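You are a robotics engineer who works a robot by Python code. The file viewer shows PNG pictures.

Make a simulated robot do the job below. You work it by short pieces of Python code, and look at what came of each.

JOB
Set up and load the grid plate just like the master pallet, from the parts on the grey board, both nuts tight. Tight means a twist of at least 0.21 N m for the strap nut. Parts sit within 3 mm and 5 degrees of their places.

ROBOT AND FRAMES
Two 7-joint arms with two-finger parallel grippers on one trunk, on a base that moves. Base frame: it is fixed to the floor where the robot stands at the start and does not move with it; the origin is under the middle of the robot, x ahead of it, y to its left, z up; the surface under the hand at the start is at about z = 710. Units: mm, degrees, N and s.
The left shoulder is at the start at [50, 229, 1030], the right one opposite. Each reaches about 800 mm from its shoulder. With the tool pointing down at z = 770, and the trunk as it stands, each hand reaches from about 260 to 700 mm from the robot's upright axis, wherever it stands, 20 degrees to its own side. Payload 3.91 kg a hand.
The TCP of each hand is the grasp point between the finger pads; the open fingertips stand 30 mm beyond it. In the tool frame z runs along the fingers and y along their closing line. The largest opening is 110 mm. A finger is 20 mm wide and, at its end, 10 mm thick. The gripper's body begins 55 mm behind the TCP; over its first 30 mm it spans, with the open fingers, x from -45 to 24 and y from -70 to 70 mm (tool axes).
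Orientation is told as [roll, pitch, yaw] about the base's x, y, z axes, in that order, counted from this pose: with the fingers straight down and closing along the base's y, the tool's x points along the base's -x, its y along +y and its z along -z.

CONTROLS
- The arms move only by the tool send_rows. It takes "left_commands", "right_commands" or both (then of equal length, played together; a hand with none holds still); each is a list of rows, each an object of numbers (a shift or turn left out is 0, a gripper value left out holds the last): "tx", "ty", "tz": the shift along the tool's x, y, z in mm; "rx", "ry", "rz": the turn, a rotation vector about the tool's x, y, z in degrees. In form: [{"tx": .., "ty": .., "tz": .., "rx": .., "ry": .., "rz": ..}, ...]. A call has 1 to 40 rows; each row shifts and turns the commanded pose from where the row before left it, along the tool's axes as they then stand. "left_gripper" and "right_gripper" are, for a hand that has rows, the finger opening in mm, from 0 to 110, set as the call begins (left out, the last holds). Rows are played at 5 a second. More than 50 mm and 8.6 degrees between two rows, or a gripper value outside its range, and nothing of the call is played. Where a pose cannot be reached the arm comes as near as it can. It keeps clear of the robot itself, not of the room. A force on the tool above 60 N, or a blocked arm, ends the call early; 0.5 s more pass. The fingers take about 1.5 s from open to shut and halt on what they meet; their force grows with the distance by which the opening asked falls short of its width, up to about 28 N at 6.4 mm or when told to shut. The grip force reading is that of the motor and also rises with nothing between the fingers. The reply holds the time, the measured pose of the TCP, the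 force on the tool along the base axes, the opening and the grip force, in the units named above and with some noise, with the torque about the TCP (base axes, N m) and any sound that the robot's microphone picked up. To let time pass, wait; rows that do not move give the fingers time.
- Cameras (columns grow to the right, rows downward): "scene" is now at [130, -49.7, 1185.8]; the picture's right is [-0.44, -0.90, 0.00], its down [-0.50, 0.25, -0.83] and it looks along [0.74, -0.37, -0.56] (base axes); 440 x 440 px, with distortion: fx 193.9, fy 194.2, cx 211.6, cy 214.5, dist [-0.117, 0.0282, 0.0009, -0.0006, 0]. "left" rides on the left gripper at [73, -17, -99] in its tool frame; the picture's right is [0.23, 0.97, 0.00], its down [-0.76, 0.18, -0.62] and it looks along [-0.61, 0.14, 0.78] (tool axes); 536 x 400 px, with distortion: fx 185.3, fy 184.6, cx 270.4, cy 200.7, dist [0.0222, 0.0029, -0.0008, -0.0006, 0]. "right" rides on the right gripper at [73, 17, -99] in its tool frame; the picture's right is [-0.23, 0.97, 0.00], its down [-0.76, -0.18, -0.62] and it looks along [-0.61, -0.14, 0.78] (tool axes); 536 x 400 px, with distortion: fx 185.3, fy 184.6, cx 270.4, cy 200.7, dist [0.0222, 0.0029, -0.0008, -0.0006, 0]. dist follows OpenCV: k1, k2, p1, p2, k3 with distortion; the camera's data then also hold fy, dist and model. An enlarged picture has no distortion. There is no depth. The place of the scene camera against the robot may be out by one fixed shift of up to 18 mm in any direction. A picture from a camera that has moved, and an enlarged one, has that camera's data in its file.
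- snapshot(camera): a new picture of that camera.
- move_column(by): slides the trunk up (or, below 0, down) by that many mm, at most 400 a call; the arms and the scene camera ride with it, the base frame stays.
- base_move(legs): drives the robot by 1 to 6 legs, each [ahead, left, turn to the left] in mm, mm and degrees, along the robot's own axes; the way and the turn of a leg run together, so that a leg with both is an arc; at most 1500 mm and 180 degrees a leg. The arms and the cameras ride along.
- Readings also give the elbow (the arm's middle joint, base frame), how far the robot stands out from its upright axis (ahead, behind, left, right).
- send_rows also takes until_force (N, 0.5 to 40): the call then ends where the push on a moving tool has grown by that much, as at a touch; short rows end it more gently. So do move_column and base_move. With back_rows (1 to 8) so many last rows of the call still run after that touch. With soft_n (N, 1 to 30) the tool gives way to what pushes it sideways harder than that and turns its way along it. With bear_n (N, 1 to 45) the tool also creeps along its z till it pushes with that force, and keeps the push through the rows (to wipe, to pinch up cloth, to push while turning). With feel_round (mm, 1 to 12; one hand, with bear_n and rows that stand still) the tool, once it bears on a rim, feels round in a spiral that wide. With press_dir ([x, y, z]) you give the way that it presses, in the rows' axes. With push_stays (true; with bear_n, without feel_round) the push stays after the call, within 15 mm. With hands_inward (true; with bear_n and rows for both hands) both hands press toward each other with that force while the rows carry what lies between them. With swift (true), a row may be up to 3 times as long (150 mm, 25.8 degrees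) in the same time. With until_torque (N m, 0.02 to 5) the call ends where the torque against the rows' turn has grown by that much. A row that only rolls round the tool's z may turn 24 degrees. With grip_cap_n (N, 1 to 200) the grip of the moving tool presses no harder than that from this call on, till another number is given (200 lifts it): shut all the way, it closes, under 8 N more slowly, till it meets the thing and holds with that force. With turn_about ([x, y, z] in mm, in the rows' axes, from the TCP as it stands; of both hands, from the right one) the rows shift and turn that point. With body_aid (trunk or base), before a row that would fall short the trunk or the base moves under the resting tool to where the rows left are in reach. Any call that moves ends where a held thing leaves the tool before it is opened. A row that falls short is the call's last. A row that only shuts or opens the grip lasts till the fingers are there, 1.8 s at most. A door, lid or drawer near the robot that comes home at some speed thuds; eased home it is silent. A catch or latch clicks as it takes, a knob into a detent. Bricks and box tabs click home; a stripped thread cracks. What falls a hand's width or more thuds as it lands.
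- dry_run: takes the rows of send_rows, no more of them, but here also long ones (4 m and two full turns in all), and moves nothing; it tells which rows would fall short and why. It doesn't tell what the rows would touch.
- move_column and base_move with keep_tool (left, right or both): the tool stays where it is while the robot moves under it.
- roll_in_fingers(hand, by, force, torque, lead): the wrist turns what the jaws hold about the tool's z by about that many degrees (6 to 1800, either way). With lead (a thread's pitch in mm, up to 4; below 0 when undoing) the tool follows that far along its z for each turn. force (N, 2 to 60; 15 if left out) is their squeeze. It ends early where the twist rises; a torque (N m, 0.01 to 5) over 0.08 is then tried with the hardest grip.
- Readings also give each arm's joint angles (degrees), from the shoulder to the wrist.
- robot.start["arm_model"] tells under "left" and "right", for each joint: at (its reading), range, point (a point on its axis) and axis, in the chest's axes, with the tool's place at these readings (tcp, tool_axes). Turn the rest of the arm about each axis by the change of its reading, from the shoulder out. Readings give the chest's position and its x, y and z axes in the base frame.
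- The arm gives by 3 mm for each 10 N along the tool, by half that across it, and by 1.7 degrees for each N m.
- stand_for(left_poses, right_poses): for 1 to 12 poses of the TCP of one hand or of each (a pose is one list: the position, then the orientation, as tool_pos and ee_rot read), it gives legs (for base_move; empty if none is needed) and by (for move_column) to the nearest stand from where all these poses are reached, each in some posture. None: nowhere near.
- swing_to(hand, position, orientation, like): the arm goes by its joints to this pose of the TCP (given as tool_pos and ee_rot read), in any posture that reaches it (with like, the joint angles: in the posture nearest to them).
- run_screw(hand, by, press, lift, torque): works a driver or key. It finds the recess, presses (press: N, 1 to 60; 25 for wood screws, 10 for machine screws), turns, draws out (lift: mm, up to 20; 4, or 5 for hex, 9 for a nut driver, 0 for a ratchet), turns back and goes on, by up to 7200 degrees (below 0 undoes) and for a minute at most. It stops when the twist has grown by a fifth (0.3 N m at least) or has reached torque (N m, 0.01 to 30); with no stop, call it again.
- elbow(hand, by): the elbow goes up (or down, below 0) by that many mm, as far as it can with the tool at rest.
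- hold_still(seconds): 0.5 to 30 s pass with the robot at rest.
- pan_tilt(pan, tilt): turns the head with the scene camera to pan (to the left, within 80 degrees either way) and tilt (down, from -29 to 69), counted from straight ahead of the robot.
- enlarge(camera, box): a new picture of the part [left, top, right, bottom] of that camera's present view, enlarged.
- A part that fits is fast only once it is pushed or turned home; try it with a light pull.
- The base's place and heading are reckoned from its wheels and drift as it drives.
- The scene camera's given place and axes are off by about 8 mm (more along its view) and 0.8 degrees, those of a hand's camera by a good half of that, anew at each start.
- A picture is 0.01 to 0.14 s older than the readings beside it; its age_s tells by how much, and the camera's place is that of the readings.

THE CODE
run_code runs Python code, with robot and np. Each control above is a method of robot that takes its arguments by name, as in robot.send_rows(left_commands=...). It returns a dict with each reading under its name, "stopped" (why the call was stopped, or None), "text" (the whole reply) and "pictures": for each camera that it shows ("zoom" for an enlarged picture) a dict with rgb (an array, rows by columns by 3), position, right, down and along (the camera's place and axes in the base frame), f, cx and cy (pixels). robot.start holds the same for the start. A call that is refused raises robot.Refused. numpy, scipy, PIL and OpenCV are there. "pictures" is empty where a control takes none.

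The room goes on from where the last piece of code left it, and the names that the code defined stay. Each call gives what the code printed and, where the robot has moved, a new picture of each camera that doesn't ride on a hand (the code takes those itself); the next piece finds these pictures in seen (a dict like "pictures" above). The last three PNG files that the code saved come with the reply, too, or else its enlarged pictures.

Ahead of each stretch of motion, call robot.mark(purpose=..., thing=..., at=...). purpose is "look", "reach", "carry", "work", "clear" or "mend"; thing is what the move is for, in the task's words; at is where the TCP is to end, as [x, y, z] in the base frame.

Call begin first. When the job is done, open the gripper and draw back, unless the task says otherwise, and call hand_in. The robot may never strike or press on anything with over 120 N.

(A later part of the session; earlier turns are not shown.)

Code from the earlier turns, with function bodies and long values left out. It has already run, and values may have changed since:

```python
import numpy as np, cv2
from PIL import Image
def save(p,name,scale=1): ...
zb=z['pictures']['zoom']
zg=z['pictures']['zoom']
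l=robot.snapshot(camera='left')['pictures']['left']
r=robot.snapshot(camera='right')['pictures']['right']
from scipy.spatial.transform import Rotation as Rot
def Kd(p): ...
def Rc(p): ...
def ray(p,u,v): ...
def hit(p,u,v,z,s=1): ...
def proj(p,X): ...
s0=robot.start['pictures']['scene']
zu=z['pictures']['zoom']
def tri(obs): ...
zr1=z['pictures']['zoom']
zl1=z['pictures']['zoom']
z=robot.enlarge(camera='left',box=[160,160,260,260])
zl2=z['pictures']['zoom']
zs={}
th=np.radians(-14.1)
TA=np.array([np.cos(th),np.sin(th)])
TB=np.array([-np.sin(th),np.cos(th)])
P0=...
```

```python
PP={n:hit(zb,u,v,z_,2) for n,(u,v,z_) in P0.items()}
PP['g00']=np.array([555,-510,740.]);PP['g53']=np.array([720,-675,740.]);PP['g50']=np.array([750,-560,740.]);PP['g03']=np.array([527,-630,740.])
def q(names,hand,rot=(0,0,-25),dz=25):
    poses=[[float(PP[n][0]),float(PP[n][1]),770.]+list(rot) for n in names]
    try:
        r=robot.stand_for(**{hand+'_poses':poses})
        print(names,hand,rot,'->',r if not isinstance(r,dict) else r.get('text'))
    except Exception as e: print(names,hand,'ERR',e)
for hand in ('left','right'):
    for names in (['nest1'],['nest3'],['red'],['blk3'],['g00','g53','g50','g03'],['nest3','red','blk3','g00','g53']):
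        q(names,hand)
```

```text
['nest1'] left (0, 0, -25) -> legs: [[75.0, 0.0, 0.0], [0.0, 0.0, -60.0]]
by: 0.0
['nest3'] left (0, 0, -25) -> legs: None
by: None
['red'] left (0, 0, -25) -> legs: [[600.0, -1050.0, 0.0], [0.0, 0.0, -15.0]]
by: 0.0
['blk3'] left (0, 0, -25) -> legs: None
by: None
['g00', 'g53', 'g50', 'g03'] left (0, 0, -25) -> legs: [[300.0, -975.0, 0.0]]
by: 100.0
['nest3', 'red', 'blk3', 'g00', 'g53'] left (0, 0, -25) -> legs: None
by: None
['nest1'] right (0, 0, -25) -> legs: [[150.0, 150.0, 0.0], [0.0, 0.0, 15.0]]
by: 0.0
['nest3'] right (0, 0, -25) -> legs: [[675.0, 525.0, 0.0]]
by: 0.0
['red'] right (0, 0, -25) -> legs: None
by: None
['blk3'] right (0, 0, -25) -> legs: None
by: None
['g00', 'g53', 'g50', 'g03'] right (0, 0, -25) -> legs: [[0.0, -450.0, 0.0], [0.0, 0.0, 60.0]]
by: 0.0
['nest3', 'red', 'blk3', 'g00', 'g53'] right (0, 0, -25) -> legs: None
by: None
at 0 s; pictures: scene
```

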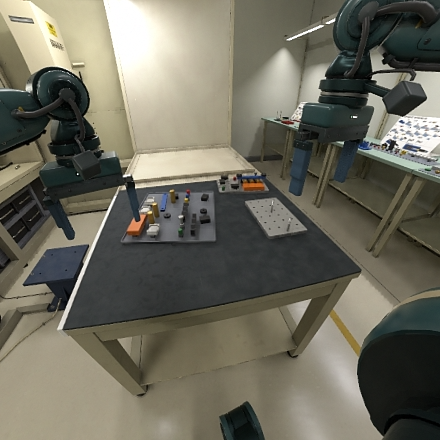

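```python
import time
AM=robot.start['arm_model']
def rodr(a,t):
    K=np.array([[0,-a[2],a[1]],[a[2],0,-a[0]],[-a[1],a[0],0]]); return np.eye(3)+np.sin(t)*K+(1-np.cos(t))*K@K
MD={h:dict(at=np.array(AM[h]['at']),pt=np.array(AM[h]['point']),ax=np.array([np.array(a)/np.linalg.norm(a) for a in AM[h]['axis']]),tcp=np.array(AM[h]['tcp']),R=np.array(AM[h]['tool_axes']).T,rng=np.array(AM[h]['range'])) for h in AM}
def fk(h,q,full=False):
    m=MD[h]; R=np.eye(3); t=np.zeros(3); pts=[];axs=[]
    for i in range(7):
        pts.append(R@m['pt'][i]+t); axs.append(R@m['ax'][i])
        Ri=rodr(m['ax'][i],np.radians(q[i]-m['at'][i])); ti=m['pt'][i]-Ri@m['pt'][i]
        t=R@ti+t; R=R@Ri
    p=R@m['tcp']+t; Rt=R@m['R']
    return (p,Rt,np.array(pts),np.array(axs)) if full else (p,Rt)
for h in ('left','right'):
    p,R_,pts,axs=fk(h,np.zeros(7),True); print(h,p); print(R_); print(np.c_[pts,axs])
R0=np.diag([-1.,1,-1])
def rpy2R(rpy): return Rot.from_euler('xyz',rpy,degrees=True).as_matrix()@R0
def R2rpy(R): return Rot.from_matrix(R@R0.T).as_euler('xyz',degrees=True)
for uv in [(512,740),(440,785),(555,810),(565,870)]:
    print(uv,[hit(zu,*uv,z_,2) for z_ in (100,150,200)])
for uv in [(228,693),(638,585),(210,725),(640,608),(230,728),(630,615)]:
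    print(uv,[(round(hit(zu,*uv,z_,2)[:2]@TA),round(hit(zu,*uv,z_,2)[:2]@TB)) for z_ in (0,50,100,150)])
```

```text
left [  50.1  229.1 -799.9]
[[-1. -0.  0.]
 [-0.  1.  0.]
 [-0.  0. -1.]]
[[  50.   164.6    0.     0.    -1.     0. ]
 [  50.   229.     0.     1.     0.     0. ]
 [  50.   229.1  -93.    -0.    -0.     1. ]
 [  70.1  229.1 -309.9    0.    -1.    -0. ]
 [  50.   229.1 -406.    -0.    -0.     1. ]
 [  50.1  229.1 -609.9    0.    -1.    -0. ]
 [  50.1  229.1 -664.9   -0.    -0.     1. ]]
right [  50.  -228.9 -800.1]
[[-1. -0.  0.]
 [-0.  1.  0.]
 [-0.  0. -1.]]
[[  50.  -164.6    0.     0.    -1.     0. ]
 [  50.  -229.     0.    -1.     0.    -0. ]
 [  50.  -229.   -93.     0.     0.    -1. ]
 [  70.  -228.9 -310.    -0.    -1.    -0. ]
 [  50.  -228.9 -406.     0.     0.    -1. ]
 [  50.  -228.9 -610.1   -0.    -1.    -0. ]
 [  50.  -228.9 -665.1    0.     0.    -1. ]]
(512, 740) [array([ 222.3, -264.6,  100. ]), array([ 218.1, -254.7,  150. ]), array([ 213.8, -244.8,  200. ])]
(440, 785) [array([ 231.6, -139.1,  100. ]), array([ 226.9, -135. ,  150. ]), array([ 222.2, -130.9,  200. ])]
(555, 810) [array([ 135.6, -278.9,  100. ]), array([ 135.4, -268.4,  150. ]), array([ 135.1, -257.8,  200. ])]
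(565, 870) [array([  87.9, -256.4,  100. ]), array([  89.8, -246.9,  150. ]), array([  91.7, -237.4,  200. ])]
(228, 693) [(460, 270), (447, 258), (433, 246), (420, 234)]
(638, 585) [(454, -570), (440, -547), (427, -523), (414, -500)]
(210, 725) [(423, 297), (411, 283), (399, 270), (387, 257)]
(640, 608) [(416, -550), (405, -527), (393, -505), (381, -483)]
(230, 728) [(412, 262), (400, 250), (389, 238), (377, 226)]
(630, 615) [(410, -523), (399, -502), (387, -480), (376, -459)]
at 0 s; pictures: none, as the robot has not moved
```

```python
robot.mark(purpose='look',thing='floor to the right of the robot',at=[481.8,7.8,995.4])
r=robot.pan_tilt(pan=-80,tilt=52); print(r['text'])
s1=r['pictures']['scene'] if r['pictures'] else robot.snapshot(camera='scene')['pictures']['scene']
save(s1,'a.png',2)
```

```text
clock: 1.6
left_tool_pos: [481.8, 7.8, 995.4]
left_ee_rot: [0.0, 0.0, 0.0]
left_force: [-0.6, -0.5, 0.6]
left_wrist_torque: [0.01, 0.01, -0.02]
left_opening: 110.3
left_finger_force: 0.2
left_joint angles: [102.6, 10.2, -79.0, 74.9, -81.1, 105.8, -112.9]
left_elbow: [351.1, 265.2, 1102.6]
right_tool_pos: [326.4, -352.9, 1065.7]
right_ee_rot: [0.0, 0.0, -0.1]
right_force: [-0.3, 1.2, -0.2]
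right_wrist_torque: [-0.04, 0.0, -0.01]
right_opening: 110.0
right_finger_force: 0.1
right_joint angles: [-1.3, 118.7, 28.0, 111.2, -53.1, 101.0, -147.4]
right_elbow: [71.9, -496.3, 1189.2]
trunk travel left (down, up): [-250.0, 253.0]
robot x, y, heading: [-2.7, -4.1, -0.2]
stands out: [525.0, 295.0, 330.0, 570.0]
chest position: [0.7, -0.2, 1030.2]
chest axes: [[1.0, 0.0, 0.0], [0.0, 1.0, 0.0], [0.0, 0.0, 1.0]]
head pan, tilt: [-79.9, 52.0]
at 2 s; pictures: scene, a.png
```

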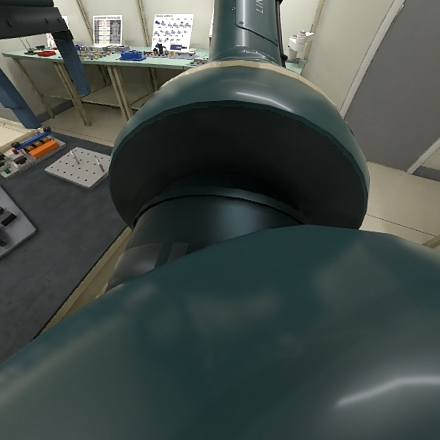

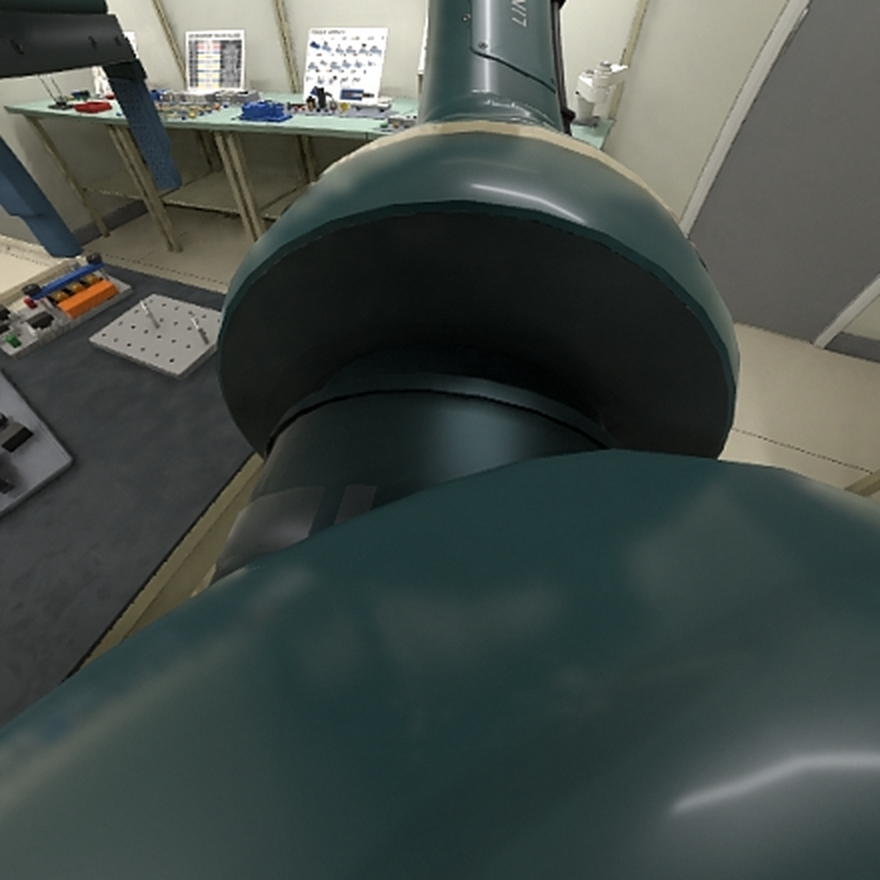

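```python
np.set_printoptions(precision=2)
print({k:v for k,v in s1.items() if k!='rgb'})
for uv in [(740,325),(815,347),(879,362),(850,490),(879,472),(735,430),(879,475)]:
    print(uv,hit(s1,*uv,0,2))
z=robot.enlarge(camera='scene',box=[340,150,440,260])['pictures']['zoom']; save(z,'a.png',2)
zm2=robot.enlarge(camera='scene',box=[0,120,72,185])['pictures']['zoom']; save(zm2,'b.png',2)
rr=robot.snapshot(camera='right')['pictures']['right']
print([hit(rr,u,v,0) for u,v in [(0,0),(268,0),(535,0),(330,10)]])
ll=l
print([hit(l,u,v,0) for u,v in [(268,0),(535,0),(535,100),(480,45)]])
```

```text
{'position': array([  45.5,  -91.2, 1153.3]), 'right': array([-0.98, -0.17,  0.  ]), 'down': array([-0.14,  0.78, -0.62]), 'along': array([ 0.11, -0.61, -0.79]), 'f': 193.9, 'cx': 211.6, 'cy': 214.5, 'fy': 194.2, 'dist': array([-0.12,  0.03,  0.  , -0.  ,  0.  ]), 'model': 'radial', 'age_s': 0.122}
(740, 325) [-1336.46 -1969.88     0.  ]
(815, 347) [-1706.7  -1871.12     0.  ]
(879, 362) [-2003.26 -1814.75     0.  ]
(850, 490) [-1424.06  -976.61     0.  ]
(879, 472) [-1590.23 -1084.71     0.  ]
(735, 430) [-1044.72 -1197.47     0.  ]
(879, 475) [-1581.7 -1069.5     0. ]
[array([ -122.95, -1385.24,     0.  ]), array([  95.55, -306.34,    0.  ]), array([376.9 , 763.22,   0.  ]), array([185.89, -51.14,   0.  ])]
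[array([260.32, -53.37,   0.  ]), array([ 51.88, 961.6 ,   0.  ]), array([ 315.61, 1345.06,    0.  ]), array([194.09, 885.77,   0.  ])]
at 2 s; pictures: a.png, b.png
```

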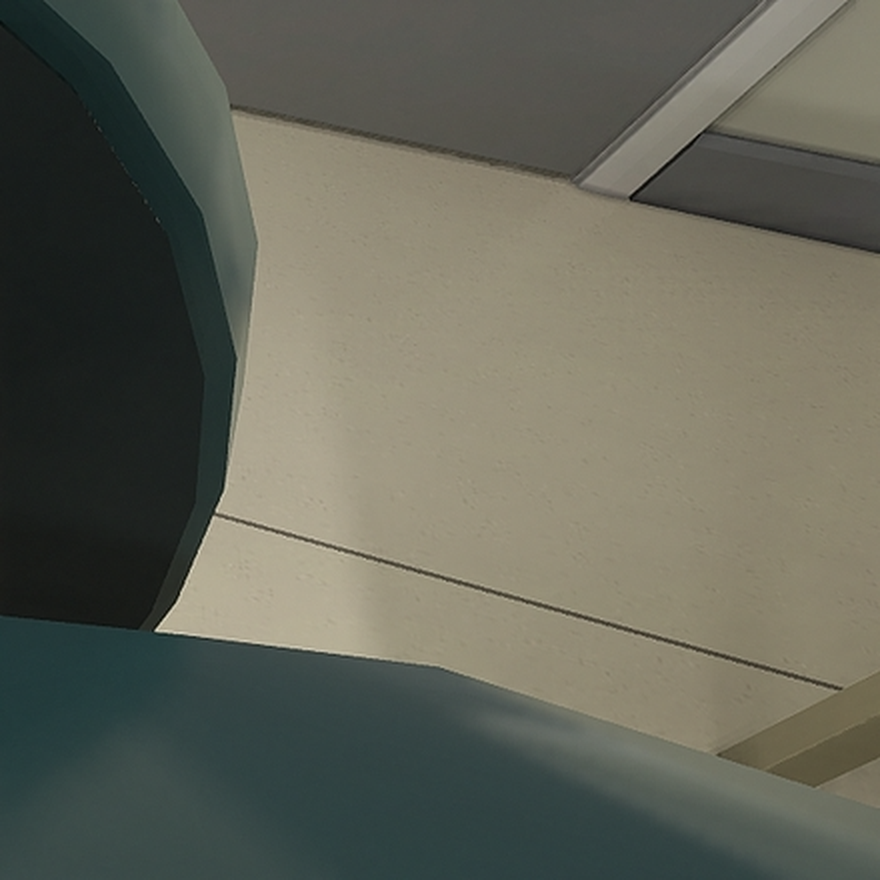

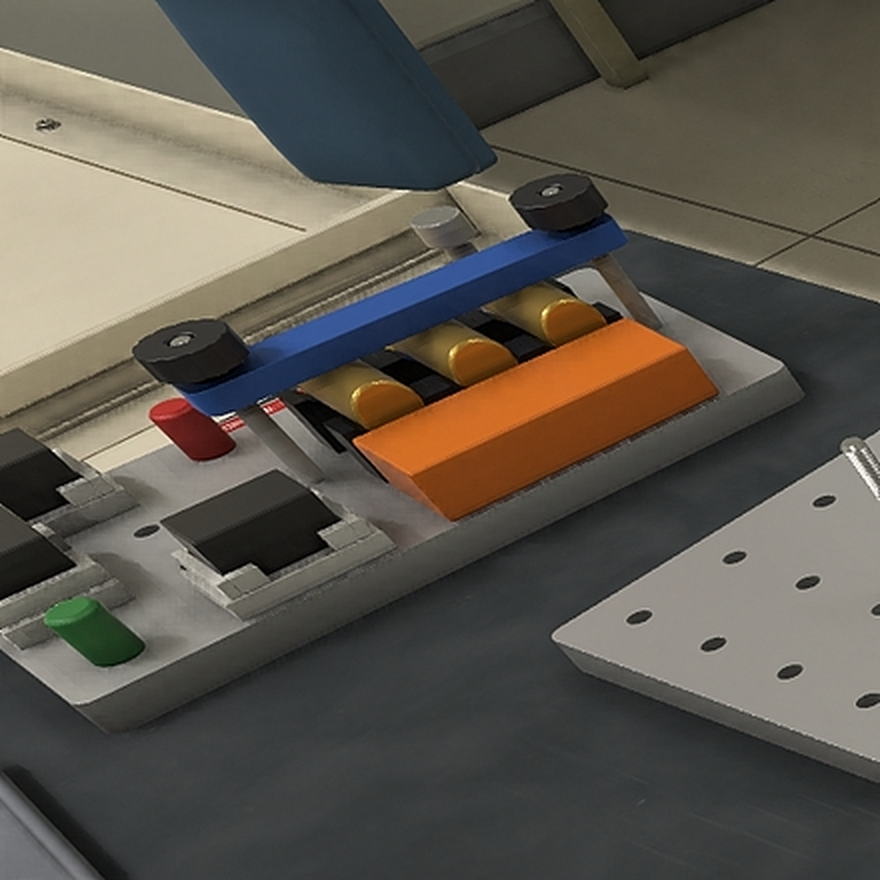

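```python
def ik1(h,p,R,q0,it=60,lim=True):
    q=np.array(q0,float); rg=MD[h]['rng']
    for k in range(it):
        pp,RR,pts,axs=fk(h,q,True)
        e=np.r_[p-pp,200*Rot.from_matrix(R@RR.T).as_rotvec()]
        if np.linalg.norm(e)<0.05: break
        J=np.r_[np.cross(axs,pp-pts).T,200*axs.T]
        free=np.ones(7,bool)
        for _ in range(2):
            Jf=J*free
            dq=np.degrees(Jf.T@np.linalg.solve(Jf@Jf.T+ (25+0.5*np.linalg.norm(e))*np.eye(6),e))
            hitl=((q<=rg[:,0]+1e-6)&(dq<0))|((q>=rg[:,1]-1e-6)&(dq>0))
            if not hitl.any(): break
            free&=~hitl
        m=np.abs(dq).max()
        if m>25: dq*=25/m
        q=np.clip(q+dq,rg[:,0],rg[:,1])
    return q,np.linalg.norm(e)
# zero-pose based analytic IK (left arm), over the elbow's swivel
def Rx(t): return rodr(np.array([1.,0,0]),np.radians(t))
def Ry(t): return rodr(np.array([0,1.,0]),np.radians(t))
def Rz(t): return rodr(np.array([0,0,1.]),np.radians(t))
SH=np.array([50,229,0.])
def ik_all(p,R,n=72):
    Wp=p-190*R[:,2]; d=Wp-SH; D=np.linalg.norm(d)
    E0=np.array([20,0,-310.]); F0=np.array([-20,0,-300.])
    L1=np.linalg.norm(E0);L2=np.linalg.norm(F0)
    c=(D*D-L1*L1-L2*L2)/(2*L1*L2)
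    if c>1: return [],D
    q4=np.degrees(np.arccos(c)+np.arctan2(20,310)+np.arctan2(20,300))
    w0=E0+Ry(-q4)@F0
    Ra=Rot.align_vectors([d],[w0])[0].as_matrix(); u=d/D; out=[]; rg=MD['left']['rng']
    for ph in np.linspace(0,2*np.pi,n,endpoint=False):
        Rs=rodr(u,ph)@Ra
        e=Rot.from_matrix(Rs).as_euler('YXZ',degrees=True)
        Rw=(Rs@Ry(-q4)).T@R@R0.T
        f=Rot.from_matrix(Rw).as_euler('ZYZ',degrees=True)
        wr=lambda x:(x+180)%360-180
        for s in ([-e[0],e[1],e[2]],[wr(-e[0]+180),wr(180-e[1]),wr(e[2]+180)]):
            for w in ([f[0],-f[1],f[2]],[wr(f[0]+180),f[1],wr(f[2]+180)]):
                q=np.array(s+[q4]+w); m=np.minimum(q-rg[:,0],rg[:,1]-q); m[3]=99
                if m.min()>0: out.append((m.min(),q,SH+Rs@E0))
    return out,D
import warnings; warnings.filterwarnings('ignore')
p,R_=fk('left',MD['left']['at']); o,D=ik_all(p,R_); print(len(o),D); 
for m,q_,E in o[:3]: print(q_,fk('left',q_)[0],p)
def toolR(yaw,tilt):
    # yaw: heading that the hand camera looks to; tilt>0: fingers lean toward that heading
    return Rz(yaw)@Ry(-tilt)@R0
def test(name,a,b,z,yaw,tilt,stand=(140,-60),cz=1030):
    p=np.array([-(b-stand[1]),a-stand[0],z-cz]); R=toolR(yaw+90,tilt)
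    o,D=ik_all(p,R,36)
    if not o: print(name,yaw,tilt,'D',round(D),'none'); return
    s=''
    for sg in (1,-1):
        oo=[x for x in o if x[1][5]*sg>0]
        if oo:
            m,q_,E=max(oo,key=lambda x:x[0]); s+=f' | m={m:.0f} q={np.round(q_).astype(int)} Ez={E[2]:.0f}'
    print(name,yaw,tilt,'D',round(D),s)
for n in ['nest1','nest2','nest3','red','blk3','blk2','strap','orange','green']:
    X=PP[n]; a,b=X[:2]@TA,X[:2]@TB
    for yaw,t in [(-11,0),(-11,25),(169,-25)]:
        test(n,a,b,765,yaw,t)
for n,a,b in [('gA',660,-360),('gB',660,-480),('gC',860,-360),('gD',840,-480)]:
    for yaw,t in [(0,0),(0,25),(-90,0),(90,0),(180,0)]: test(n,a,b,765,yaw,t)
```

```text
37 508.6602309223712
[  95.49    8.16  -68.02   74.89   89.44 -113.37   67.68] [480.52   7.37 -34.17] [480.5   7.4 -34.2]
[  95.49    8.16  -68.02   74.89  -90.56  113.37 -112.32] [480.52   7.4  -34.17] [480.5   7.4 -34.2]
[  98.33    9.17  -72.46   74.89   93.34 -110.28   67.6 ] [480.52   7.37 -34.17] [480.5   7.4 -34.2]
nest1 -11 0 D 414  | m=46 q=[110  69  91 102  87  69  88] Ez=30 | m=46 q=[110  69  91 102 -93 -69 -92] Ez=30
nest1 -11 25 D 360  | m=41 q=[120  72  86 115 117  74  62] Ez=40 | m=41 q=[ 120   72   86  115  -63  -74 -118] Ez=40
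nest1 169 -25 D 360  | m=41 q=[ 120   72   86  115  117   74 -118] Ez=40 | m=41 q=[120  72  86 115 -63 -74  62] Ez=40
nest2 -11 0 D 561  | m=25 q=[145  88  55  54  76  74 118] Ez=2 | m=25 q=[ 145   88   55   54 -104  -74  -62] Ez=2
nest2 -11 25 D 501  | m=36 q=[134  83  71  78 106  65  89] Ez=20 | m=36 q=[134  83  71  78 -74 -65 -91] Ez=20
nest2 169 -25 D 501  | m=36 q=[134  83  71  78 106  65 -91] Ez=20 | m=36 q=[134  83  71  78 -74 -65  89] Ez=20
nest3 -11 0 D 628 none
nest3 -11 25 D 564  | m=16 q=[ -41   43  116   53 -147   83  156] Ez=-155 | m=26 q=[-36  45 121  53  24 -85 -28] Ez=-161
nest3 169 -25 D 564  | m=19 q=[ -47   41  111   53 -139   80  -20] Ez=-146 | m=21 q=[-31  48 126  53  16 -86 148] Ez=-164
red -11 0 D 642 none
red -11 25 D 567  | m=40 q=[112  73 107  51  80  47 131] Ez=21 | m=43 q=[ 127   74  102   51 -110  -43  -48] Ez=35
red 169 -25 D 567  | m=43 q=[127  74 102  51  70  43 -48] Ez=35 | m=40 q=[ 112   73  107   51 -100  -47  131] Ez=21
blk3 -11 0 D 642 none
blk3 -11 25 D 570  | m=44 q=[108  80 103  50  88  53 124] Ez=7 | m=44 q=[108  80 103  50 -92 -53 -56] Ez=7
blk3 169 -25 D 570  | m=44 q=[108  80 103  50  88  53 -56] Ez=7 | m=44 q=[108  80 103  50 -92 -53 124] Ez=7
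blk2 -11 0 D 599  | m=14 q=[ 69  69 110  31  94  84 158] Ez=-40 | m=35 q=[  65   97 -107   31  129  -73    6] Ez=2
blk2 -11 25 D 523  | m=40 q=[ 79  51 107  70 113  63 131] Ez=-41 | m=42 q=[ 70  49 105  70 -60 -68 -46] Ez=-68
blk2 169 -25 D 523  | m=42 q=[ 70  49 105  70 120  68 -46] Ez=-68 | m=40 q=[ 79  51 107  70 -67 -63 131] Ez=-41
strap -11 0 D 621 none
strap -11 25 D 553  | m=53 q=[117  81  92  58  95  57 112] Ez=12 | m=53 q=[117  81  92  58 -85 -57 -68] Ez=12
strap 169 -25 D 553  | m=53 q=[117  81  92  58  95  57 -68] Ez=12 | m=53 q=[117  81  92  58 -85 -57 112] Ez=12
orange -11 0 D 485  | m=41 q=[107  82  90  83  85  74  95] Ez=7 | m=41 q=[107  82  90  83 -95 -74 -85] Ez=7
orange -11 25 D 433  | m=35 q=[ 84  82 112  97 118  80  73] Ez=-10 | m=35 q=[  84   82  112   97  -62  -80 -107] Ez=-10
orange 169 -25 D 433  | m=35 q=[  84   82  112   97  118   80 -107] Ez=-10 | m=35 q=[ 84  82 112  97 -62 -80  73] Ez=-10
green -11 0 D 353  | m=50 q=[113  51  97 117  88  61  92] Ez=69 | m=50 q=[113  51  97 117 -92 -61 -88] Ez=69
green -11 25 D 290  | m=40 q=[120  55  96 131 124  66  59] Ez=80 | m=49 q=[ 120   55   96  131  -56  -66 -121] Ez=80
green 169 -25 D 290  | m=40 q=[ 120   55   96  131  124   66 -121] Ez=80 | m=49 q=[120  55  96 131 -56 -66  59] Ez=80
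gA 0 0 D 391  | m=44 q=[ 38 103 -61 108 -87  66 -83] Ez=47 | m=44 q=[ 38 103 -61 108  93 -66  97] Ez=47
gA 0 25 D 340  | m=43 q=[   7  103  -35  120 -116   72  -54] Ez=61 | m=43 q=[  7 103 -35 120  64 -72 126] Ez=61
gA -90 0 D 391  | m=26 q=[105   3 116 108  83  61  75] Ez=70 | m=44 q=[ 38 103 -61 108  93 -66   7] Ez=47
gA 90 0 D 391  | m=44 q=[ 38 103 -61 108 -87  66   7] Ez=47 | m=26 q=[105   3 116 108 -97 -61  75] Ez=70
gA 180 0 D 391  | m=44 q=[ 38 103 -61 108 -87  66  97] Ez=47 | m=44 q=[ 38 103 -61 108  93 -66 -83] Ez=47
gB 0 0 D 477  | m=38 q=[  89   79 -102   85  -89   77  -84] Ez=-6 | m=38 q=[  89   79 -102   85   91  -77   96] Ez=-6
gB 0 25 D 436  | m=31 q=[  98   75 -116   97 -114   81  -63] Ez=4 | m=31 q=[  98   75 -116   97   66  -81  117] Ez=4
gB -90 0 D 477  | m=25 q=[102   2 119  85  74  63 100] Ez=56 | m=38 q=[  89   79 -102   85   91  -77    6] Ez=-6
gB 90 0 D 477  | m=38 q=[  89   79 -102   85  -89   77    6] Ez=-6 | m=25 q=[ 102    2  119   85 -106  -63  100] Ez=56
gB 180 0 D 477  | m=38 q=[  89   79 -102   85  -89   77   96] Ez=-6 | m=38 q=[  89   79 -102   85   91  -77  -84] Ez=-6
gC 0 0 D 556  | m=43 q=[ -23   94   -1   57  -73   72 -125] Ez=11 | m=43 q=[-23  94  -1  57 107 -72  55] Ez=11
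gC 0 25 D 490  | m=49 q=[  37   98  -63   81 -107   61  -95] Ez=25 | m=49 q=[ 37  98 -63  81  73 -61  85] Ez=25
gC -90 0 D 556  | m=39 q=[ 91  36 108  57  79  75  89] Ez=-2 | m=43 q=[-23  94  -1  57 107 -72 -35] Ez=11
gC 90 0 D 556  | m=43 q=[-23  94  -1  57 -73  72 -35] Ez=11 | m=39 q=[  91   36  108   57 -101  -75   89] Ez=-2
gC 180 0 D 556  | m=43 q=[-23  94  -1  57 -73  72  55] Ez=11 | m=43 q=[ -23   94   -1   57  107  -72 -125] Ez=11
gD 0 0 D 604  | m=36 q=[  86   63 -111   26  -69   78 -130] Ez=-19 | m=36 q=[  86   63 -111   26  111  -78   50] Ez=-19
gD 0 25 D 546  | m=44 q=[  76   76  -91   61 -112   71  -98] Ez=-23 | m=44 q=[ 76  76 -91  61  68 -71  82] Ez=-23
gD -90 0 D 604  | m=36 q=[ 86  40 110  26  76  79 115] Ez=-25 | m=36 q=[  86   63 -111   26  111  -78  -40] Ez=-19
gD 90 0 D 604  | m=36 q=[  86   63 -111   26  -69   78  -40] Ez=-19 | m=36 q=[  86   40  110   26 -104  -79  115] Ez=-25
gD 180 0 D 604  | m=36 q=[  86   63 -111   26  -69   78   50] Ez=-19 | m=36 q=[  86   63 -111   26  111  -78 -130] Ez=-19
at 2 s; pictures: none, as the robot has not moved
```

```python
def brief(r,h='left'):
    print('t',r['clock'],'stop',r['stopped'],'pos',r[h+'_tool_pos'],'rot',r[h+'_ee_rot'],'F',r[h+'_force'],'T',r[h+'_wrist_torque'],'open',r[h+'_opening'],'grip',r[h+'_finger_force'],'q',r[h+'_joint angles'],'chest z',r['chest position'][2])
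robot.mark(purpose='reach',thing='stand beside the table, in reach of the grey board and the grid plate',at=[-40,-550,995])
r=robot.base_move(legs=[[0,0,-103.9],[50,85,0]]); print(r['text'])
r=robot.pan_tilt(pan=35,tilt=45)
s2=robot.snapshot(camera='scene')['pictures']['scene']; save(s2,'a.png',2)
```

```text
clock: 7.5
left_tool_pos: [-32.6, -536.2, 995.3]
left_ee_rot: [0.0, 0.0, -103.2]
left_force: [0.5, -0.4, -0.1]
left_wrist_torque: [-0.02, 0.01, 0.03]
left_opening: 110.3
left_finger_force: 0.1
left_joint angles: [102.6, 10.3, -79.0, 74.9, -81.1, 105.8, -112.9]
left_elbow: [248.1, -469.7, 1102.2]
right_tool_pos: [-346.7, -306.7, 1065.7]
right_ee_rot: [0.0, 0.0, -103.2]
right_force: [0.2, 0.2, -0.2]
right_wrist_torque: [0.03, -0.01, 0.02]
right_opening: 110.0
right_finger_force: 0.0
right_joint angles: [-1.4, 118.7, 28.0, 111.2, -53.1, 101.0, -147.4]
right_elbow: [-429.6, -22.9, 1187.0]
trunk travel left (down, up): [-250.0, 253.0]
robot x, y, heading: [70.9, -66.8, -103.2]
stands out: [525.0, 295.0, 330.0, 570.0]
chest position: [71.6, -69.0, 1030.0]
chest axes: [[-0.2279, -0.9737, 0.0], [0.9737, -0.2279, 0.0002], [-0.0001, 0.0001, 1.0]]
head pan, tilt: [-79.9, 52.0]
at 10 s; pictures: scene, a.png
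```

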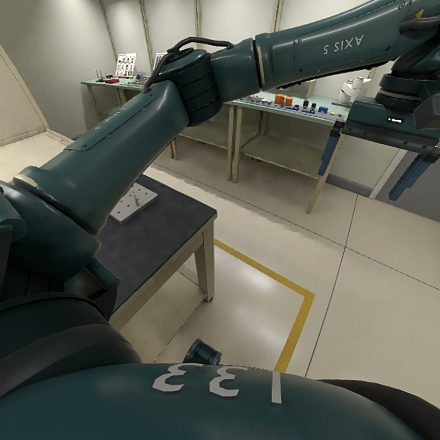

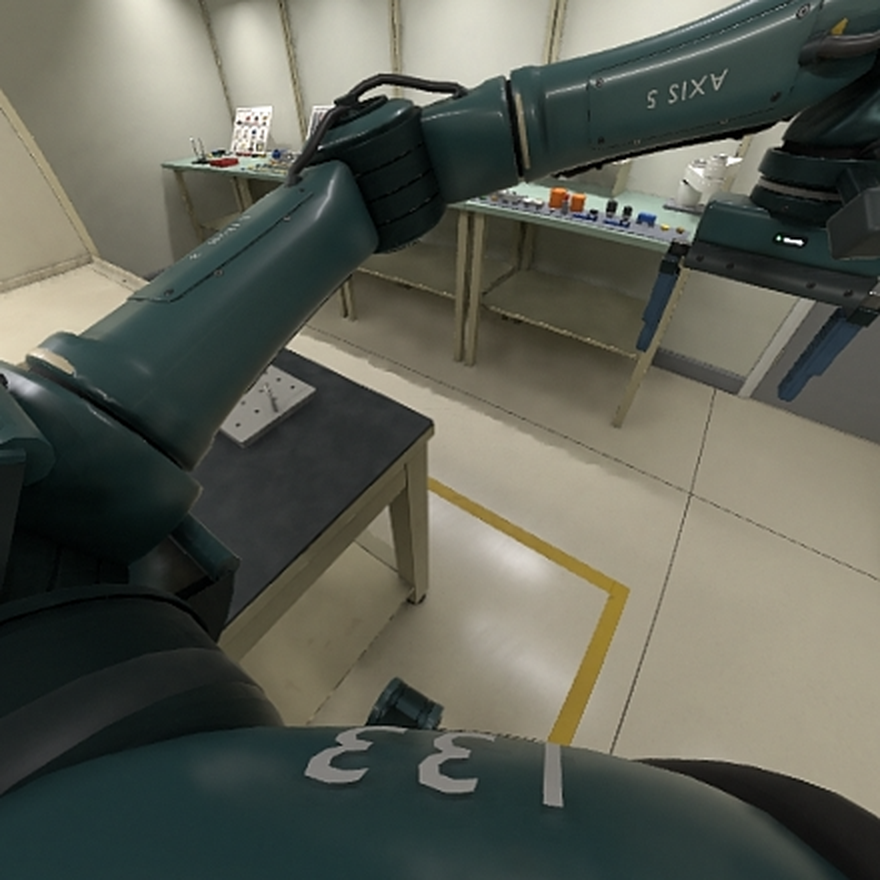

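```python
zw=robot.enlarge(camera='scene',box=[140,275,240,375])['pictures']['zoom']; save(zw,'a.png',2)
c=np.array([70.9,-66.8,0]); Rb=Rz(-103.2)
print(s2['position'])
def rob(X): return (np.array(X)-c)@Rb
for n,uv,zz in [('edge',(434,430),[710]),('edge',(222,630),[710]),('shelf',(405,600),[50,100,150]),('shelf',(310,722),[50,100,150]),('wheel',(392,678),[90,130,170]),('wheel',(367,720),[90,130,170]),('wheel',(443,706),[90,130,170]),('castor',(420,603),[0])]:
    print(n,[rob(hit(s2,*uv,z_,2)).round() for z_ in zz])
```

```text
[ 102.1 -191.1 1165.2]
edge [array([496., 306., 710.])]
edge [array([ 91., 323., 710.])]
shelf [array([431., 347.,  50.]), array([417., 334., 100.]), array([402., 321., 150.])]
shelf [array([ 53., 351.,  50.]), array([ 55., 338., 100.]), array([ 58., 325., 150.])]
wheel [array([243., 244.,  90.]), array([238., 237., 130.]), array([233., 231., 170.])]
wheel [array([137., 236.,  90.]), array([136., 229., 130.]), array([136., 223., 170.])]
wheel [array([264., 108.,  90.]), array([258., 106., 130.]), array([253., 104., 170.])]
castor [array([464., 317.,   0.])]
at 10 s; pictures: a.png
```

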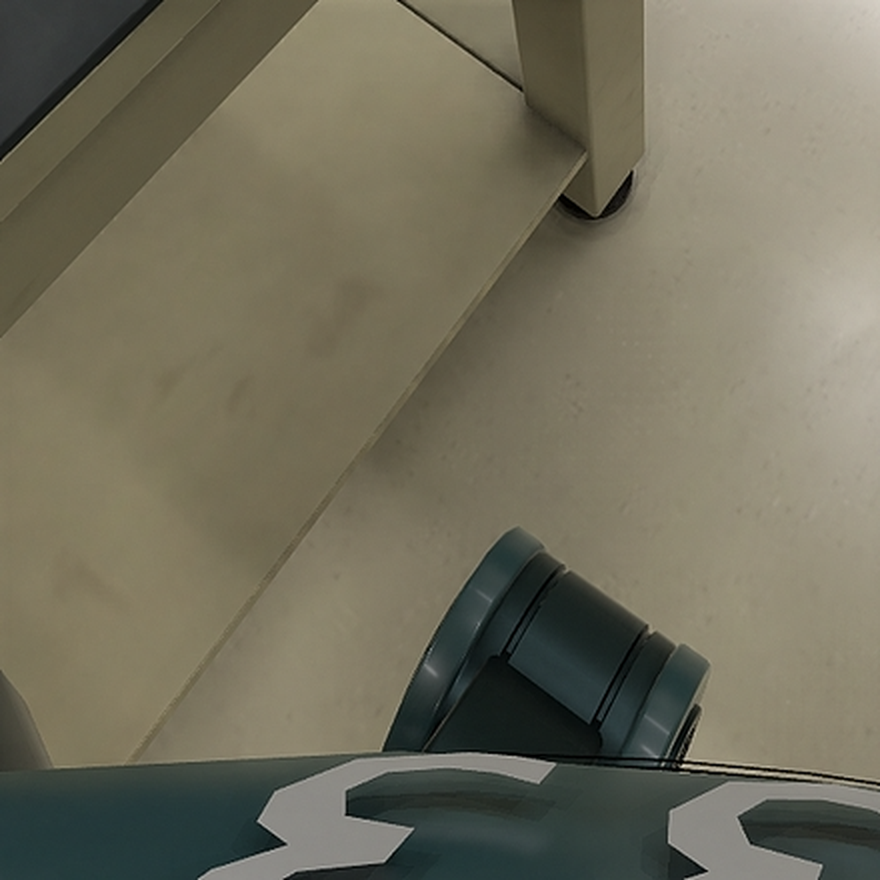

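```python
robot.mark(purpose='reach',thing='stand beside the table, in reach of the grey board and the grid plate',at=[23,-549,995])
r=robot.base_move(legs=[[0,57,0]]); brief(r); print(r['robot x, y, heading'],r['text'][:200]); LAST=r
from scipy.spatial.transform import Slerp
TH=-14.1
def T2B(a,b,z): return np.r_[a*TA+b*TB,z]
def B2T(X): X=np.asarray(X,float); return np.array([X[:2]@TA,X[:2]@TB,X[2]])
def cur():
    return np.array(LAST['left_tool_pos'],float),rpy2R(LAST['left_ee_rot'])
def mkpath(wps,v=42,w=7.5,rad=30,ease=True,start=None,nmin=1):
    P,Rs=zip(*([start or cur()]+list(wps))); P=[np.array(p,float) for p in P]
    pp=[P[0]];qq=[Rot.from_matrix(Rs[0]).as_quat()]
    for i in range(len(P)-1):
        rv=Rot.from_matrix(Rs[i].T@Rs[i+1]).as_rotvec()
        c=max(np.linalg.norm(P[i+1]-P[i])/v,np.degrees(np.linalg.norm(rv))/w); n=max(1,int(np.ceil(c*40)))
        for k in range(1,n+1):
            pp.append(P[i]+(P[i+1]-P[i])*k/n); q=Rot.from_matrix(Rs[i]@Rot.from_rotvec(rv*k/n).as_matrix()).as_quat()
            qq.append(q if q@qq[-1]>0 else -q)
    pp=np.array(pp);qq=np.array(qq);N=len(pp)
    hw=int(rad/v*40)
    if hw>0 and len(P)>2:
        p2=pp.copy();q2=qq.copy()
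        for i in range(N):
            h=min(hw,i,N-1-i); p2[i]=pp[i-h:i+h+1].mean(0); q2[i]=qq[i-h:i+h+1].mean(0)
        pp,qq=p2,q2/np.linalg.norm(q2,axis=1)[:,None]
    L=(N-1)/40
    if ease and L>1.2:
        n=int(np.ceil(L+1.3)); wt=np.ones(n); wt[0]=0.4; wt[-1]=0.3
    else:
        n=max(nmin,int(np.ceil(L-1e-6))); wt=np.ones(n)
    s=np.r_[0,np.cumsum(wt)]/wt.sum()*(N-1)
    out=[]
    for x in s:
        i=min(int(x),N-2); f=x-i
        out.append((pp[i]*(1-f)+pp[i+1]*f,Rot.from_quat(qq[i]*(1-f)+qq[i+1]*f).as_matrix()))
    return out
def rows_of(path):
    rows=[]
    for (p0,Ra),(p1,Rb_) in zip(path[:-1],path[1:]):
        t=Ra.T@(p1-p0); rv=np.degrees(Rot.from_matrix(Ra.T@Rb_).as_rotvec())
        rows.append(dict(zip(['tx','ty','tz','rx','ry','rz'],[round(float(x),4) for x in np.r_[t,rv]])))
    return rows
def dry(wps,**k):
    rows=rows_of(mkpath(wps,**k)); r=robot.dry_run(left_commands=rows); print(len(rows),'rows:',r['text']); return r
def go(wps,grip=None,v=42,w=7.5,rad=30,ease=True,hold=0,nmin=1,quiet=False,**kw):
    global LAST
    rows=rows_of(mkpath(wps,v,w,rad,ease,nmin=nmin))+[{}]*hold
    rows=[r_ if r_ else {'tx':0} for r_ in rows]
    while rows:
        part,rows=rows[:40],rows[40:]
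        a=dict(left_commands=part,**kw)
        if grip is not None: a['left_gripper']=float(grip)
        LAST=robot.send_rows(**a)
        if LAST['stopped']: break
    if not quiet:
        brief(LAST); p,R=cur(); print('  err',p-wps[-1][0],np.degrees(Rot.from_matrix(R@wps[-1][1].T).as_rotvec()),'elbow',LAST['left_elbow'])
        extra=[x for x in LAST['text'].split('\n') if not any(x.startswith(k) for k in ('clock','left_','right_','trunk','robot x','stands','chest','head'))]
        if extra: print('  ',extra)
    return LAST
def Rt(yaw,tilt=0): return toolR(TH+yaw,tilt)
W1=(T2B(640,-420,930),Rt(0,0)); W2=(T2B(950,-370,930),Rt(0,25))
dry([W1]); dry([W1,W2])
```

```text
t 13.2 stop stopped in leg 1: the robot was blocked (the scanner: something stands in the base's way); the commanded pose is now the measured one pos [12.6, -548.0, 995.8] rot [-0.1, 0.0, -103.1] F [0.2, 0.3, 0.1] T [0.03, 0.02, 0.0] open 110.3 grip 0.2 q [102.6, 10.2, -79.0, 74.9, -81.1, 105.8, -112.9] chest z 1029.5
[112.9, -76.6, -103.1] clock: 13.2
left_tool_pos: [12.6, -548.0, 995.8]
left_ee_rot: [-0.1, 0.0, -103.1]
left_force: [0.2, 0.3, 0.1]
left_wrist_torque: [0.03, 0.02, 0.0]
left_opening: 110.3
left_finger_force: 0.2
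left_joint
14 rows: every row is in reach
21 rows: every row is in reach
at 13 s; pictures: scene
```

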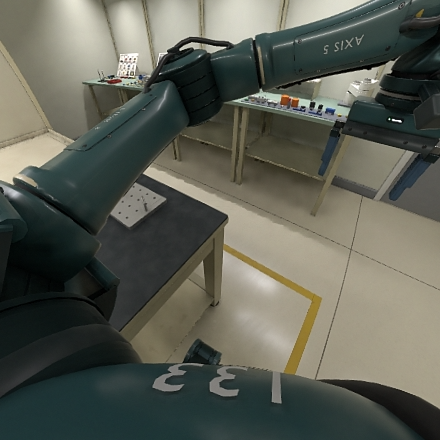

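```python
PIC={}
def snap(name,rot=True):
    r=robot.snapshot(camera='left'); p=r['pictures']['left']
    p['tp']=np.array(r.get('left_tool_pos',LAST['left_tool_pos']),float); p['tR']=rpy2R(r.get('left_ee_rot',LAST['left_ee_rot'])); PIC[name]=p; return p
def zoom(name,box):
    r=robot.enlarge(camera='left',box=[int(b) for b in box]); p=r['pictures']['zoom']
    p['tp']=np.array(r.get('left_tool_pos',LAST['left_tool_pos']),float); p['tR']=rpy2R(r.get('left_ee_rot',LAST['left_ee_rot'])); PIC[name]=p; return p
robot.mark(purpose='look',thing='grid plate and master pallet',at=W1[0].tolist())
go([W1])
p=snap('w1'); save(p,'a.png',2); print({k:v for k,v in p.items() if k!='rgb'})
r=robot.snapshot(camera='left'); print(r.keys()); print(r['text'])
```

```text
t 16.4 stop None pos [518.6, -562.9, 930.1] rot [0.2, 0.0, -14.1] F [0.0, -0.3, -0.4] T [0.01, 0.0, -0.01] open 110.3 grip 0.1 q [103.6, 85.6, -88.1, 95.6, -87.3, 105.4, -80.7] chest z 1029.1
  err [0.2  0.36 0.1 ] [ 0.19 -0.05  0.  ] elbow [614.1, -289.6, 1040.4]
   ["left joints allow a turn about the tool's z of: [90.0, -250.0]", 'stops so far: 1']
{'position': array([ 444.7, -562.4, 1031.6]), 'right': array([0.02, 1.  , 0.  ]), 'down': array([ 0.78, -0.02,  0.62]), 'along': array([ 0.62, -0.01, -0.78]), 'f': 185.3, 'cx': 270.4, 'cy': 200.7, 'fy': 184.6, 'dist': array([ 0.02,  0.  , -0.  , -0.  ,  0.  ]), 'model': 'radial', 'age_s': 0.119, 'tp': array([ 518.6, -562.9,  930.1]), 'tR': array([[-0.97,  0.24,  0.  ],
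       [ 0.24,  0.97,  0.  ],
       [ 0.  ,  0.  , -1.  ]])}
dict_keys(['stopped', 'text', 'taken', 'pictures'])
taken
at 16 s; pictures: scene, a.png
```

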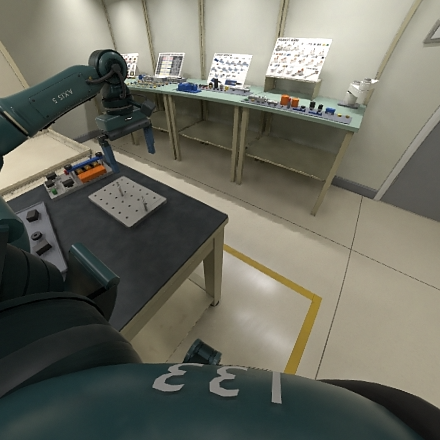

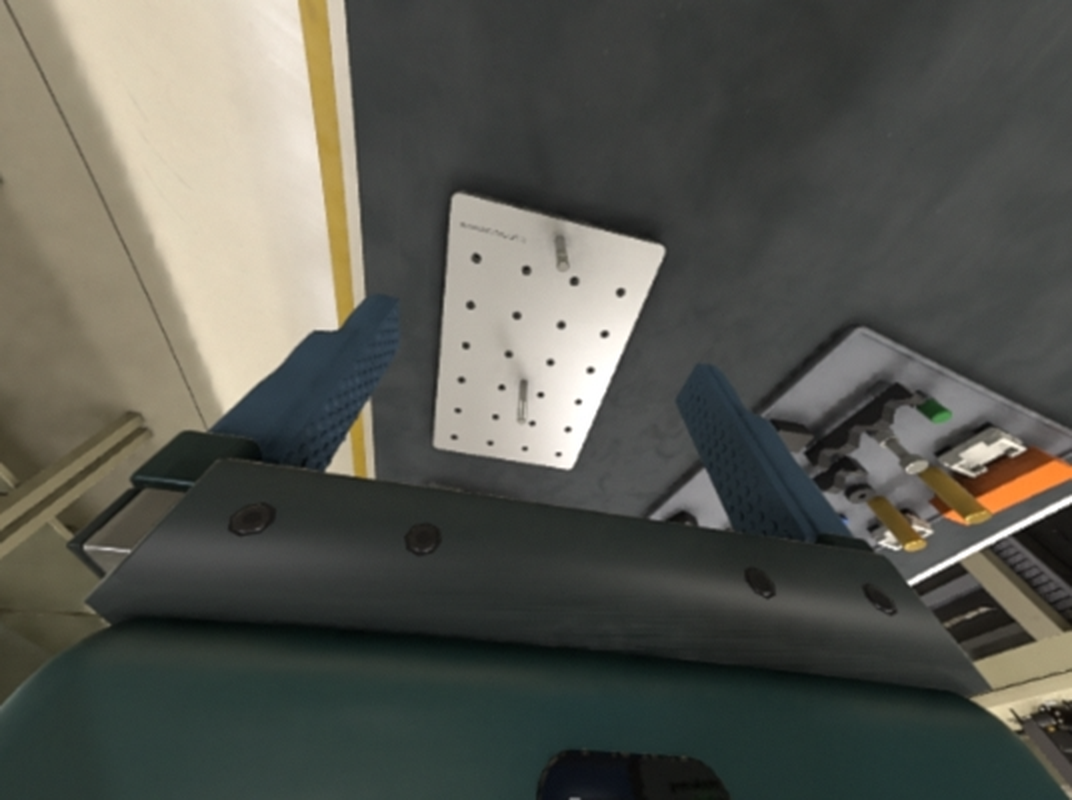

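```python
import pickle,os
def hires(name,box=(90,0,450,270),S=6,cam='left'):
    base=robot.snapshot(camera=cam)['pictures'][cam]
    tw,th_=(536//S,400//S) if cam!='scene' else (440//S,440//S)
    x0,y0,x1,y1=box; W=int((x1-x0)*S);Hh=int((y1-y0)*S)
    f=base['f']*S; cx=(base['cx']-x0+.5)*S-.5; cy=(base['cy']-y0+.5)*S-.5
    acc=np.zeros((Hh,W,3),np.float32); wt=np.zeros((Hh,W),np.float32)
    nx=max(1,int(np.ceil((x1-x0-tw)/(tw*.9)))+1); ny=max(1,int(np.ceil((y1-y0-th_)/(th_*.9)))+1)
    for xs in np.linspace(x0,max(x0,x1-tw),nx):
        for ys in np.linspace(y0,max(y0,y1-th_),ny):
            z=robot.enlarge(camera=cam,box=[int(xs),int(ys),int(xs)+tw,int(ys)+th_])['pictures']['zoom']
            k=f/z['f']; M=np.array([[k,0,cx-k*z['cx']],[0,k,cy-k*z['cy']]])
            h_,w_=z['rgb'].shape[:2]
            m=np.minimum(np.minimum(np.arange(w_),np.arange(w_)[::-1])[None,:],np.minimum(np.arange(h_),np.arange(h_)[::-1])[:,None]).astype(np.float32)
            mm=cv2.warpAffine(m,M,(W,Hh))**2
            acc+=cv2.warpAffine(z['rgb'].astype(np.float32),M,(W,Hh),flags=cv2.INTER_CUBIC)*mm[...,None]; wt+=mm
    p=dict(rgb=np.clip(acc/np.maximum(wt,1e-6)[...,None],0,255).astype(np.uint8),f=f,cx=cx,cy=cy,position=np.array(z['position']),right=np.array(z['right']),down=np.array(z['down']),along=np.array(z['along']),cam=cam)
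    p['tp'],p['tR']=cur(); p['open']=LAST['left_opening']; p['nom']=(p['position'].copy(),Rc(p).copy()); PIC[name]=p; return p
t0=time.time(); p=hires('w1',(180,60,536,300)); print(time.time()-t0,p['rgb'].shape)
Image.fromarray(p['rgb'][:1150,:1200]).save('a.png')
ps=hires('s_w1',(20,140,180,280),cam='scene'); save(ps,'b.png')
print(p['tR'].T@(p['position']-p['tp']), p['tR'].T@Rc(p))
```

```text
22.784971237182617 (1440, 2136, 3)
[  71.8   -17.16 -101.56] [[ 0.23 -0.76 -0.61]
 [ 0.97  0.18  0.14]
 [ 0.   -0.62  0.78]]
at 16 s; pictures: a.png, b.png
```

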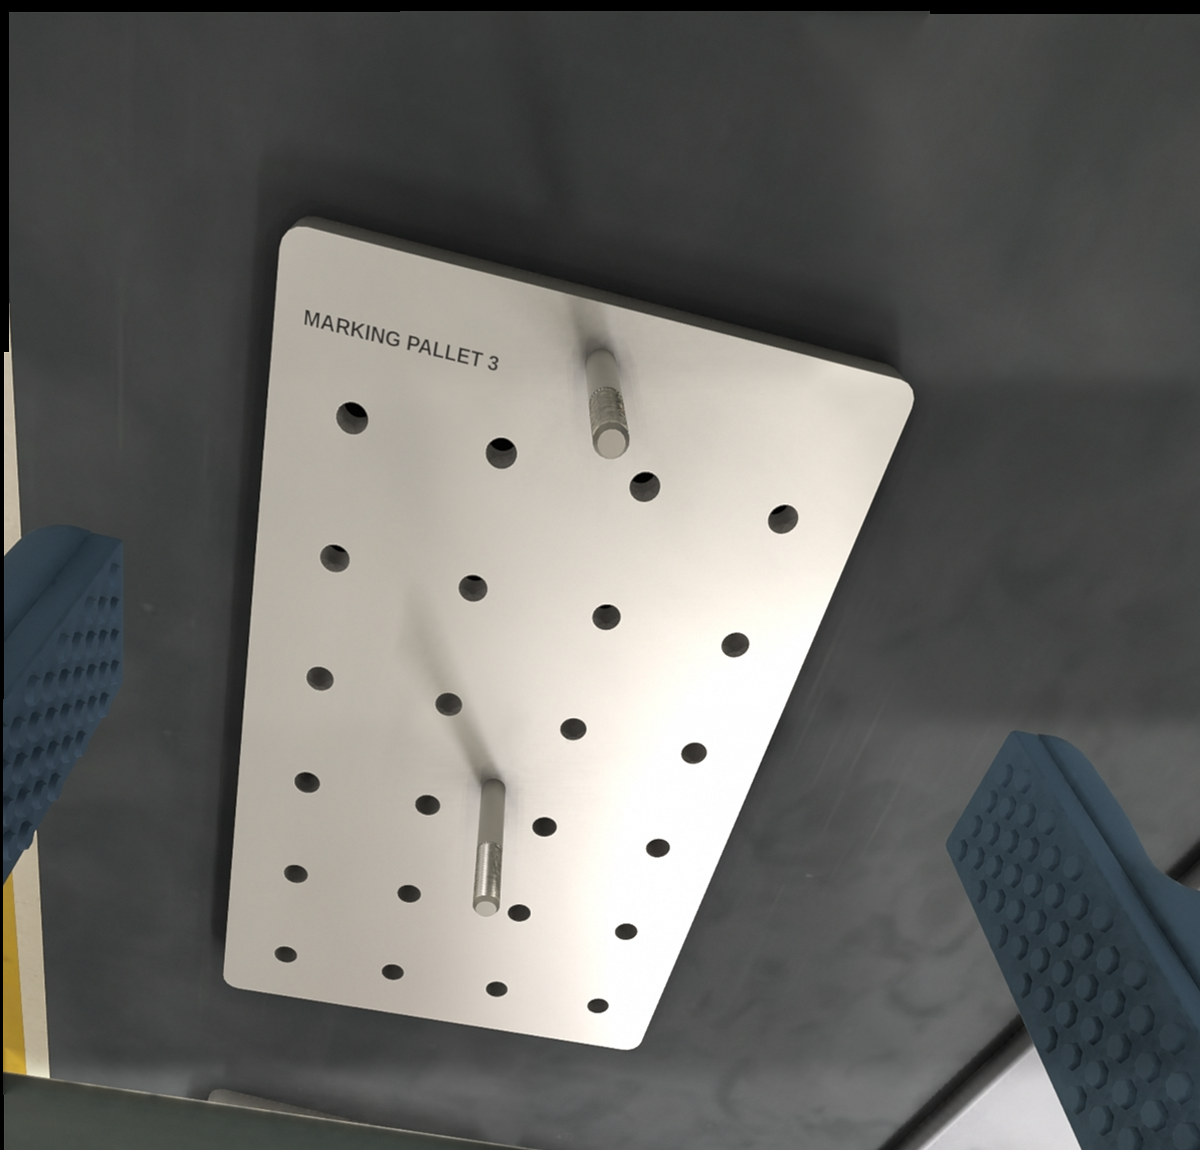

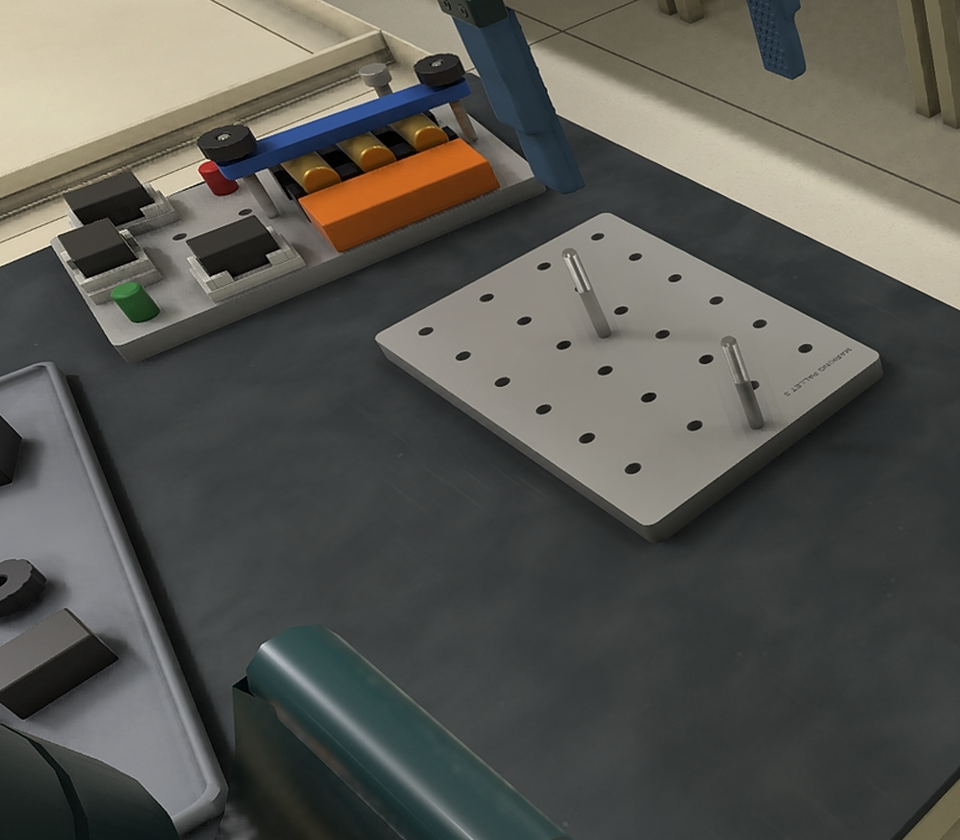

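```python
def rest(t=0.5,quiet=False):
    global LAST
    LAST=robot.hold_still(seconds=t)
    if not quiet: brief(LAST)
    return LAST
rest(); 
pp=robot.snapshot(camera='left')['pictures']['left']; tp,tR=cur()
np.set_printoptions(precision=4)
print(pp['position'],tR.T@(pp['position']-tp)); print(tR.T@Rc(pp))
print(rpy2R([0,0,0]).T@Rc(l))
ch=np.array(LAST['chest position']); CA=np.array(LAST['chest axes']).T
print('fk',ch+CA@fk('left',LAST['left_joint angles'])[0],tp)
np.set_printoptions(precision=2)
def blob(p,u,v,rad=24,dark=True):
    g=p['rgb'].astype(np.float32).mean(2); u0,v0=int(round(u)),int(round(v))
    c=g[v0-rad:v0+rad+1,u0-rad:u0+rad+1]
    bg=np.median(np.r_[c[0],c[-1],c[:,0],c[:,-1]])
    from scipy import ndimage as ni
    m0=c<bg*0.72; lab,n=ni.label(m0)
    if n==0: return None
    d=ni.distance_transform_edt(lab==0,return_indices=True)[1]; k=lab[d[0][rad,rad],d[1][rad,rad]]
    m=lab==k; inner=np.percentile(c[ni.binary_erosion(m,iterations=2)] if ni.binary_erosion(m,iterations=2).any() else c[m],80)
    w_=np.clip((bg-c)/(bg-inner),0,1)*ni.binary_dilation(m,iterations=2); w_=np.clip((w_-.15)/.7,0,1)
    yy,xx=np.mgrid[-rad:rad+1,-rad:rad+1]
    return u0+(w_*xx).sum()/w_.sum(),v0+(w_*yy).sum()/w_.sum(),w_.sum()
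G1=[[(783,519),(645,487),(501,453),(352,418)],[(735,645),(606,617),(473,588),(335,558)],[(694,753),(573,729),(449,704),(320,678)],[(658,848),(544,827),(428,805),(307,782)],[(626,932),(519,913),(409,893),(296,873)],[(598,1006),(497,989),(393,972),(286,954)]]
p=PIC['w1']; OBS={'w1':{}}
for i in range(6):
    for j in range(4):
        b=blob(p,*G1[i][j]); OBS['w1'][(i,j)]=b[:2]
obj=np.array([[40*i,-40*j,0] for (i,j) in OBS['w1']],float); img=np.array(list(OBS['w1'].values()))
K,d=Kd(p); ok,rv,tv=cv2.solvePnP(obj,img,K,d); 
print('rms',np.sqrt(((cv2.projectPoints(obj,rv,tv,K,d)[0][:,0]-img)**2).mean()))
Rg=Rc(p)@cv2.Rodrigues(rv)[0]; tg=p['position']+Rc(p)@tv[:,0]; print(tg,Rot.from_matrix(Rg).as_euler('xyz',degrees=True))
```

```text
t 16.9 stop None pos [518.2, -562.9, 930.2] rot [0.1, -0.1, -14.4] F [-0.2, -0.1, -0.8] T [0.01, 0.0, 0.0] open 110.3 grip 0.0 q [103.7, 85.6, -88.1, 95.7, -87.4, 105.5, -80.6] chest z 1029.1
[ 444.2 -562.2 1031.6] [  71.6722  -17.5478 -101.556 ]
[[ 0.2297 -0.7617 -0.6059]
 [ 0.9733  0.1795  0.1433]
 [-0.0004 -0.6227  0.7825]]
[[ 0.2281 -0.7613 -0.6068]
 [ 0.9736  0.1787  0.1416]
 [ 0.0006 -0.6232  0.7821]]
fk [ 518.3679 -562.5475  930.5325] [ 518.2 -562.9  930.2]
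rms 0.07458811862818152
[ 567.14 -497.9   733.08] [  0.16  -0.07 -14.28]
at 17 s; pictures: scene
```

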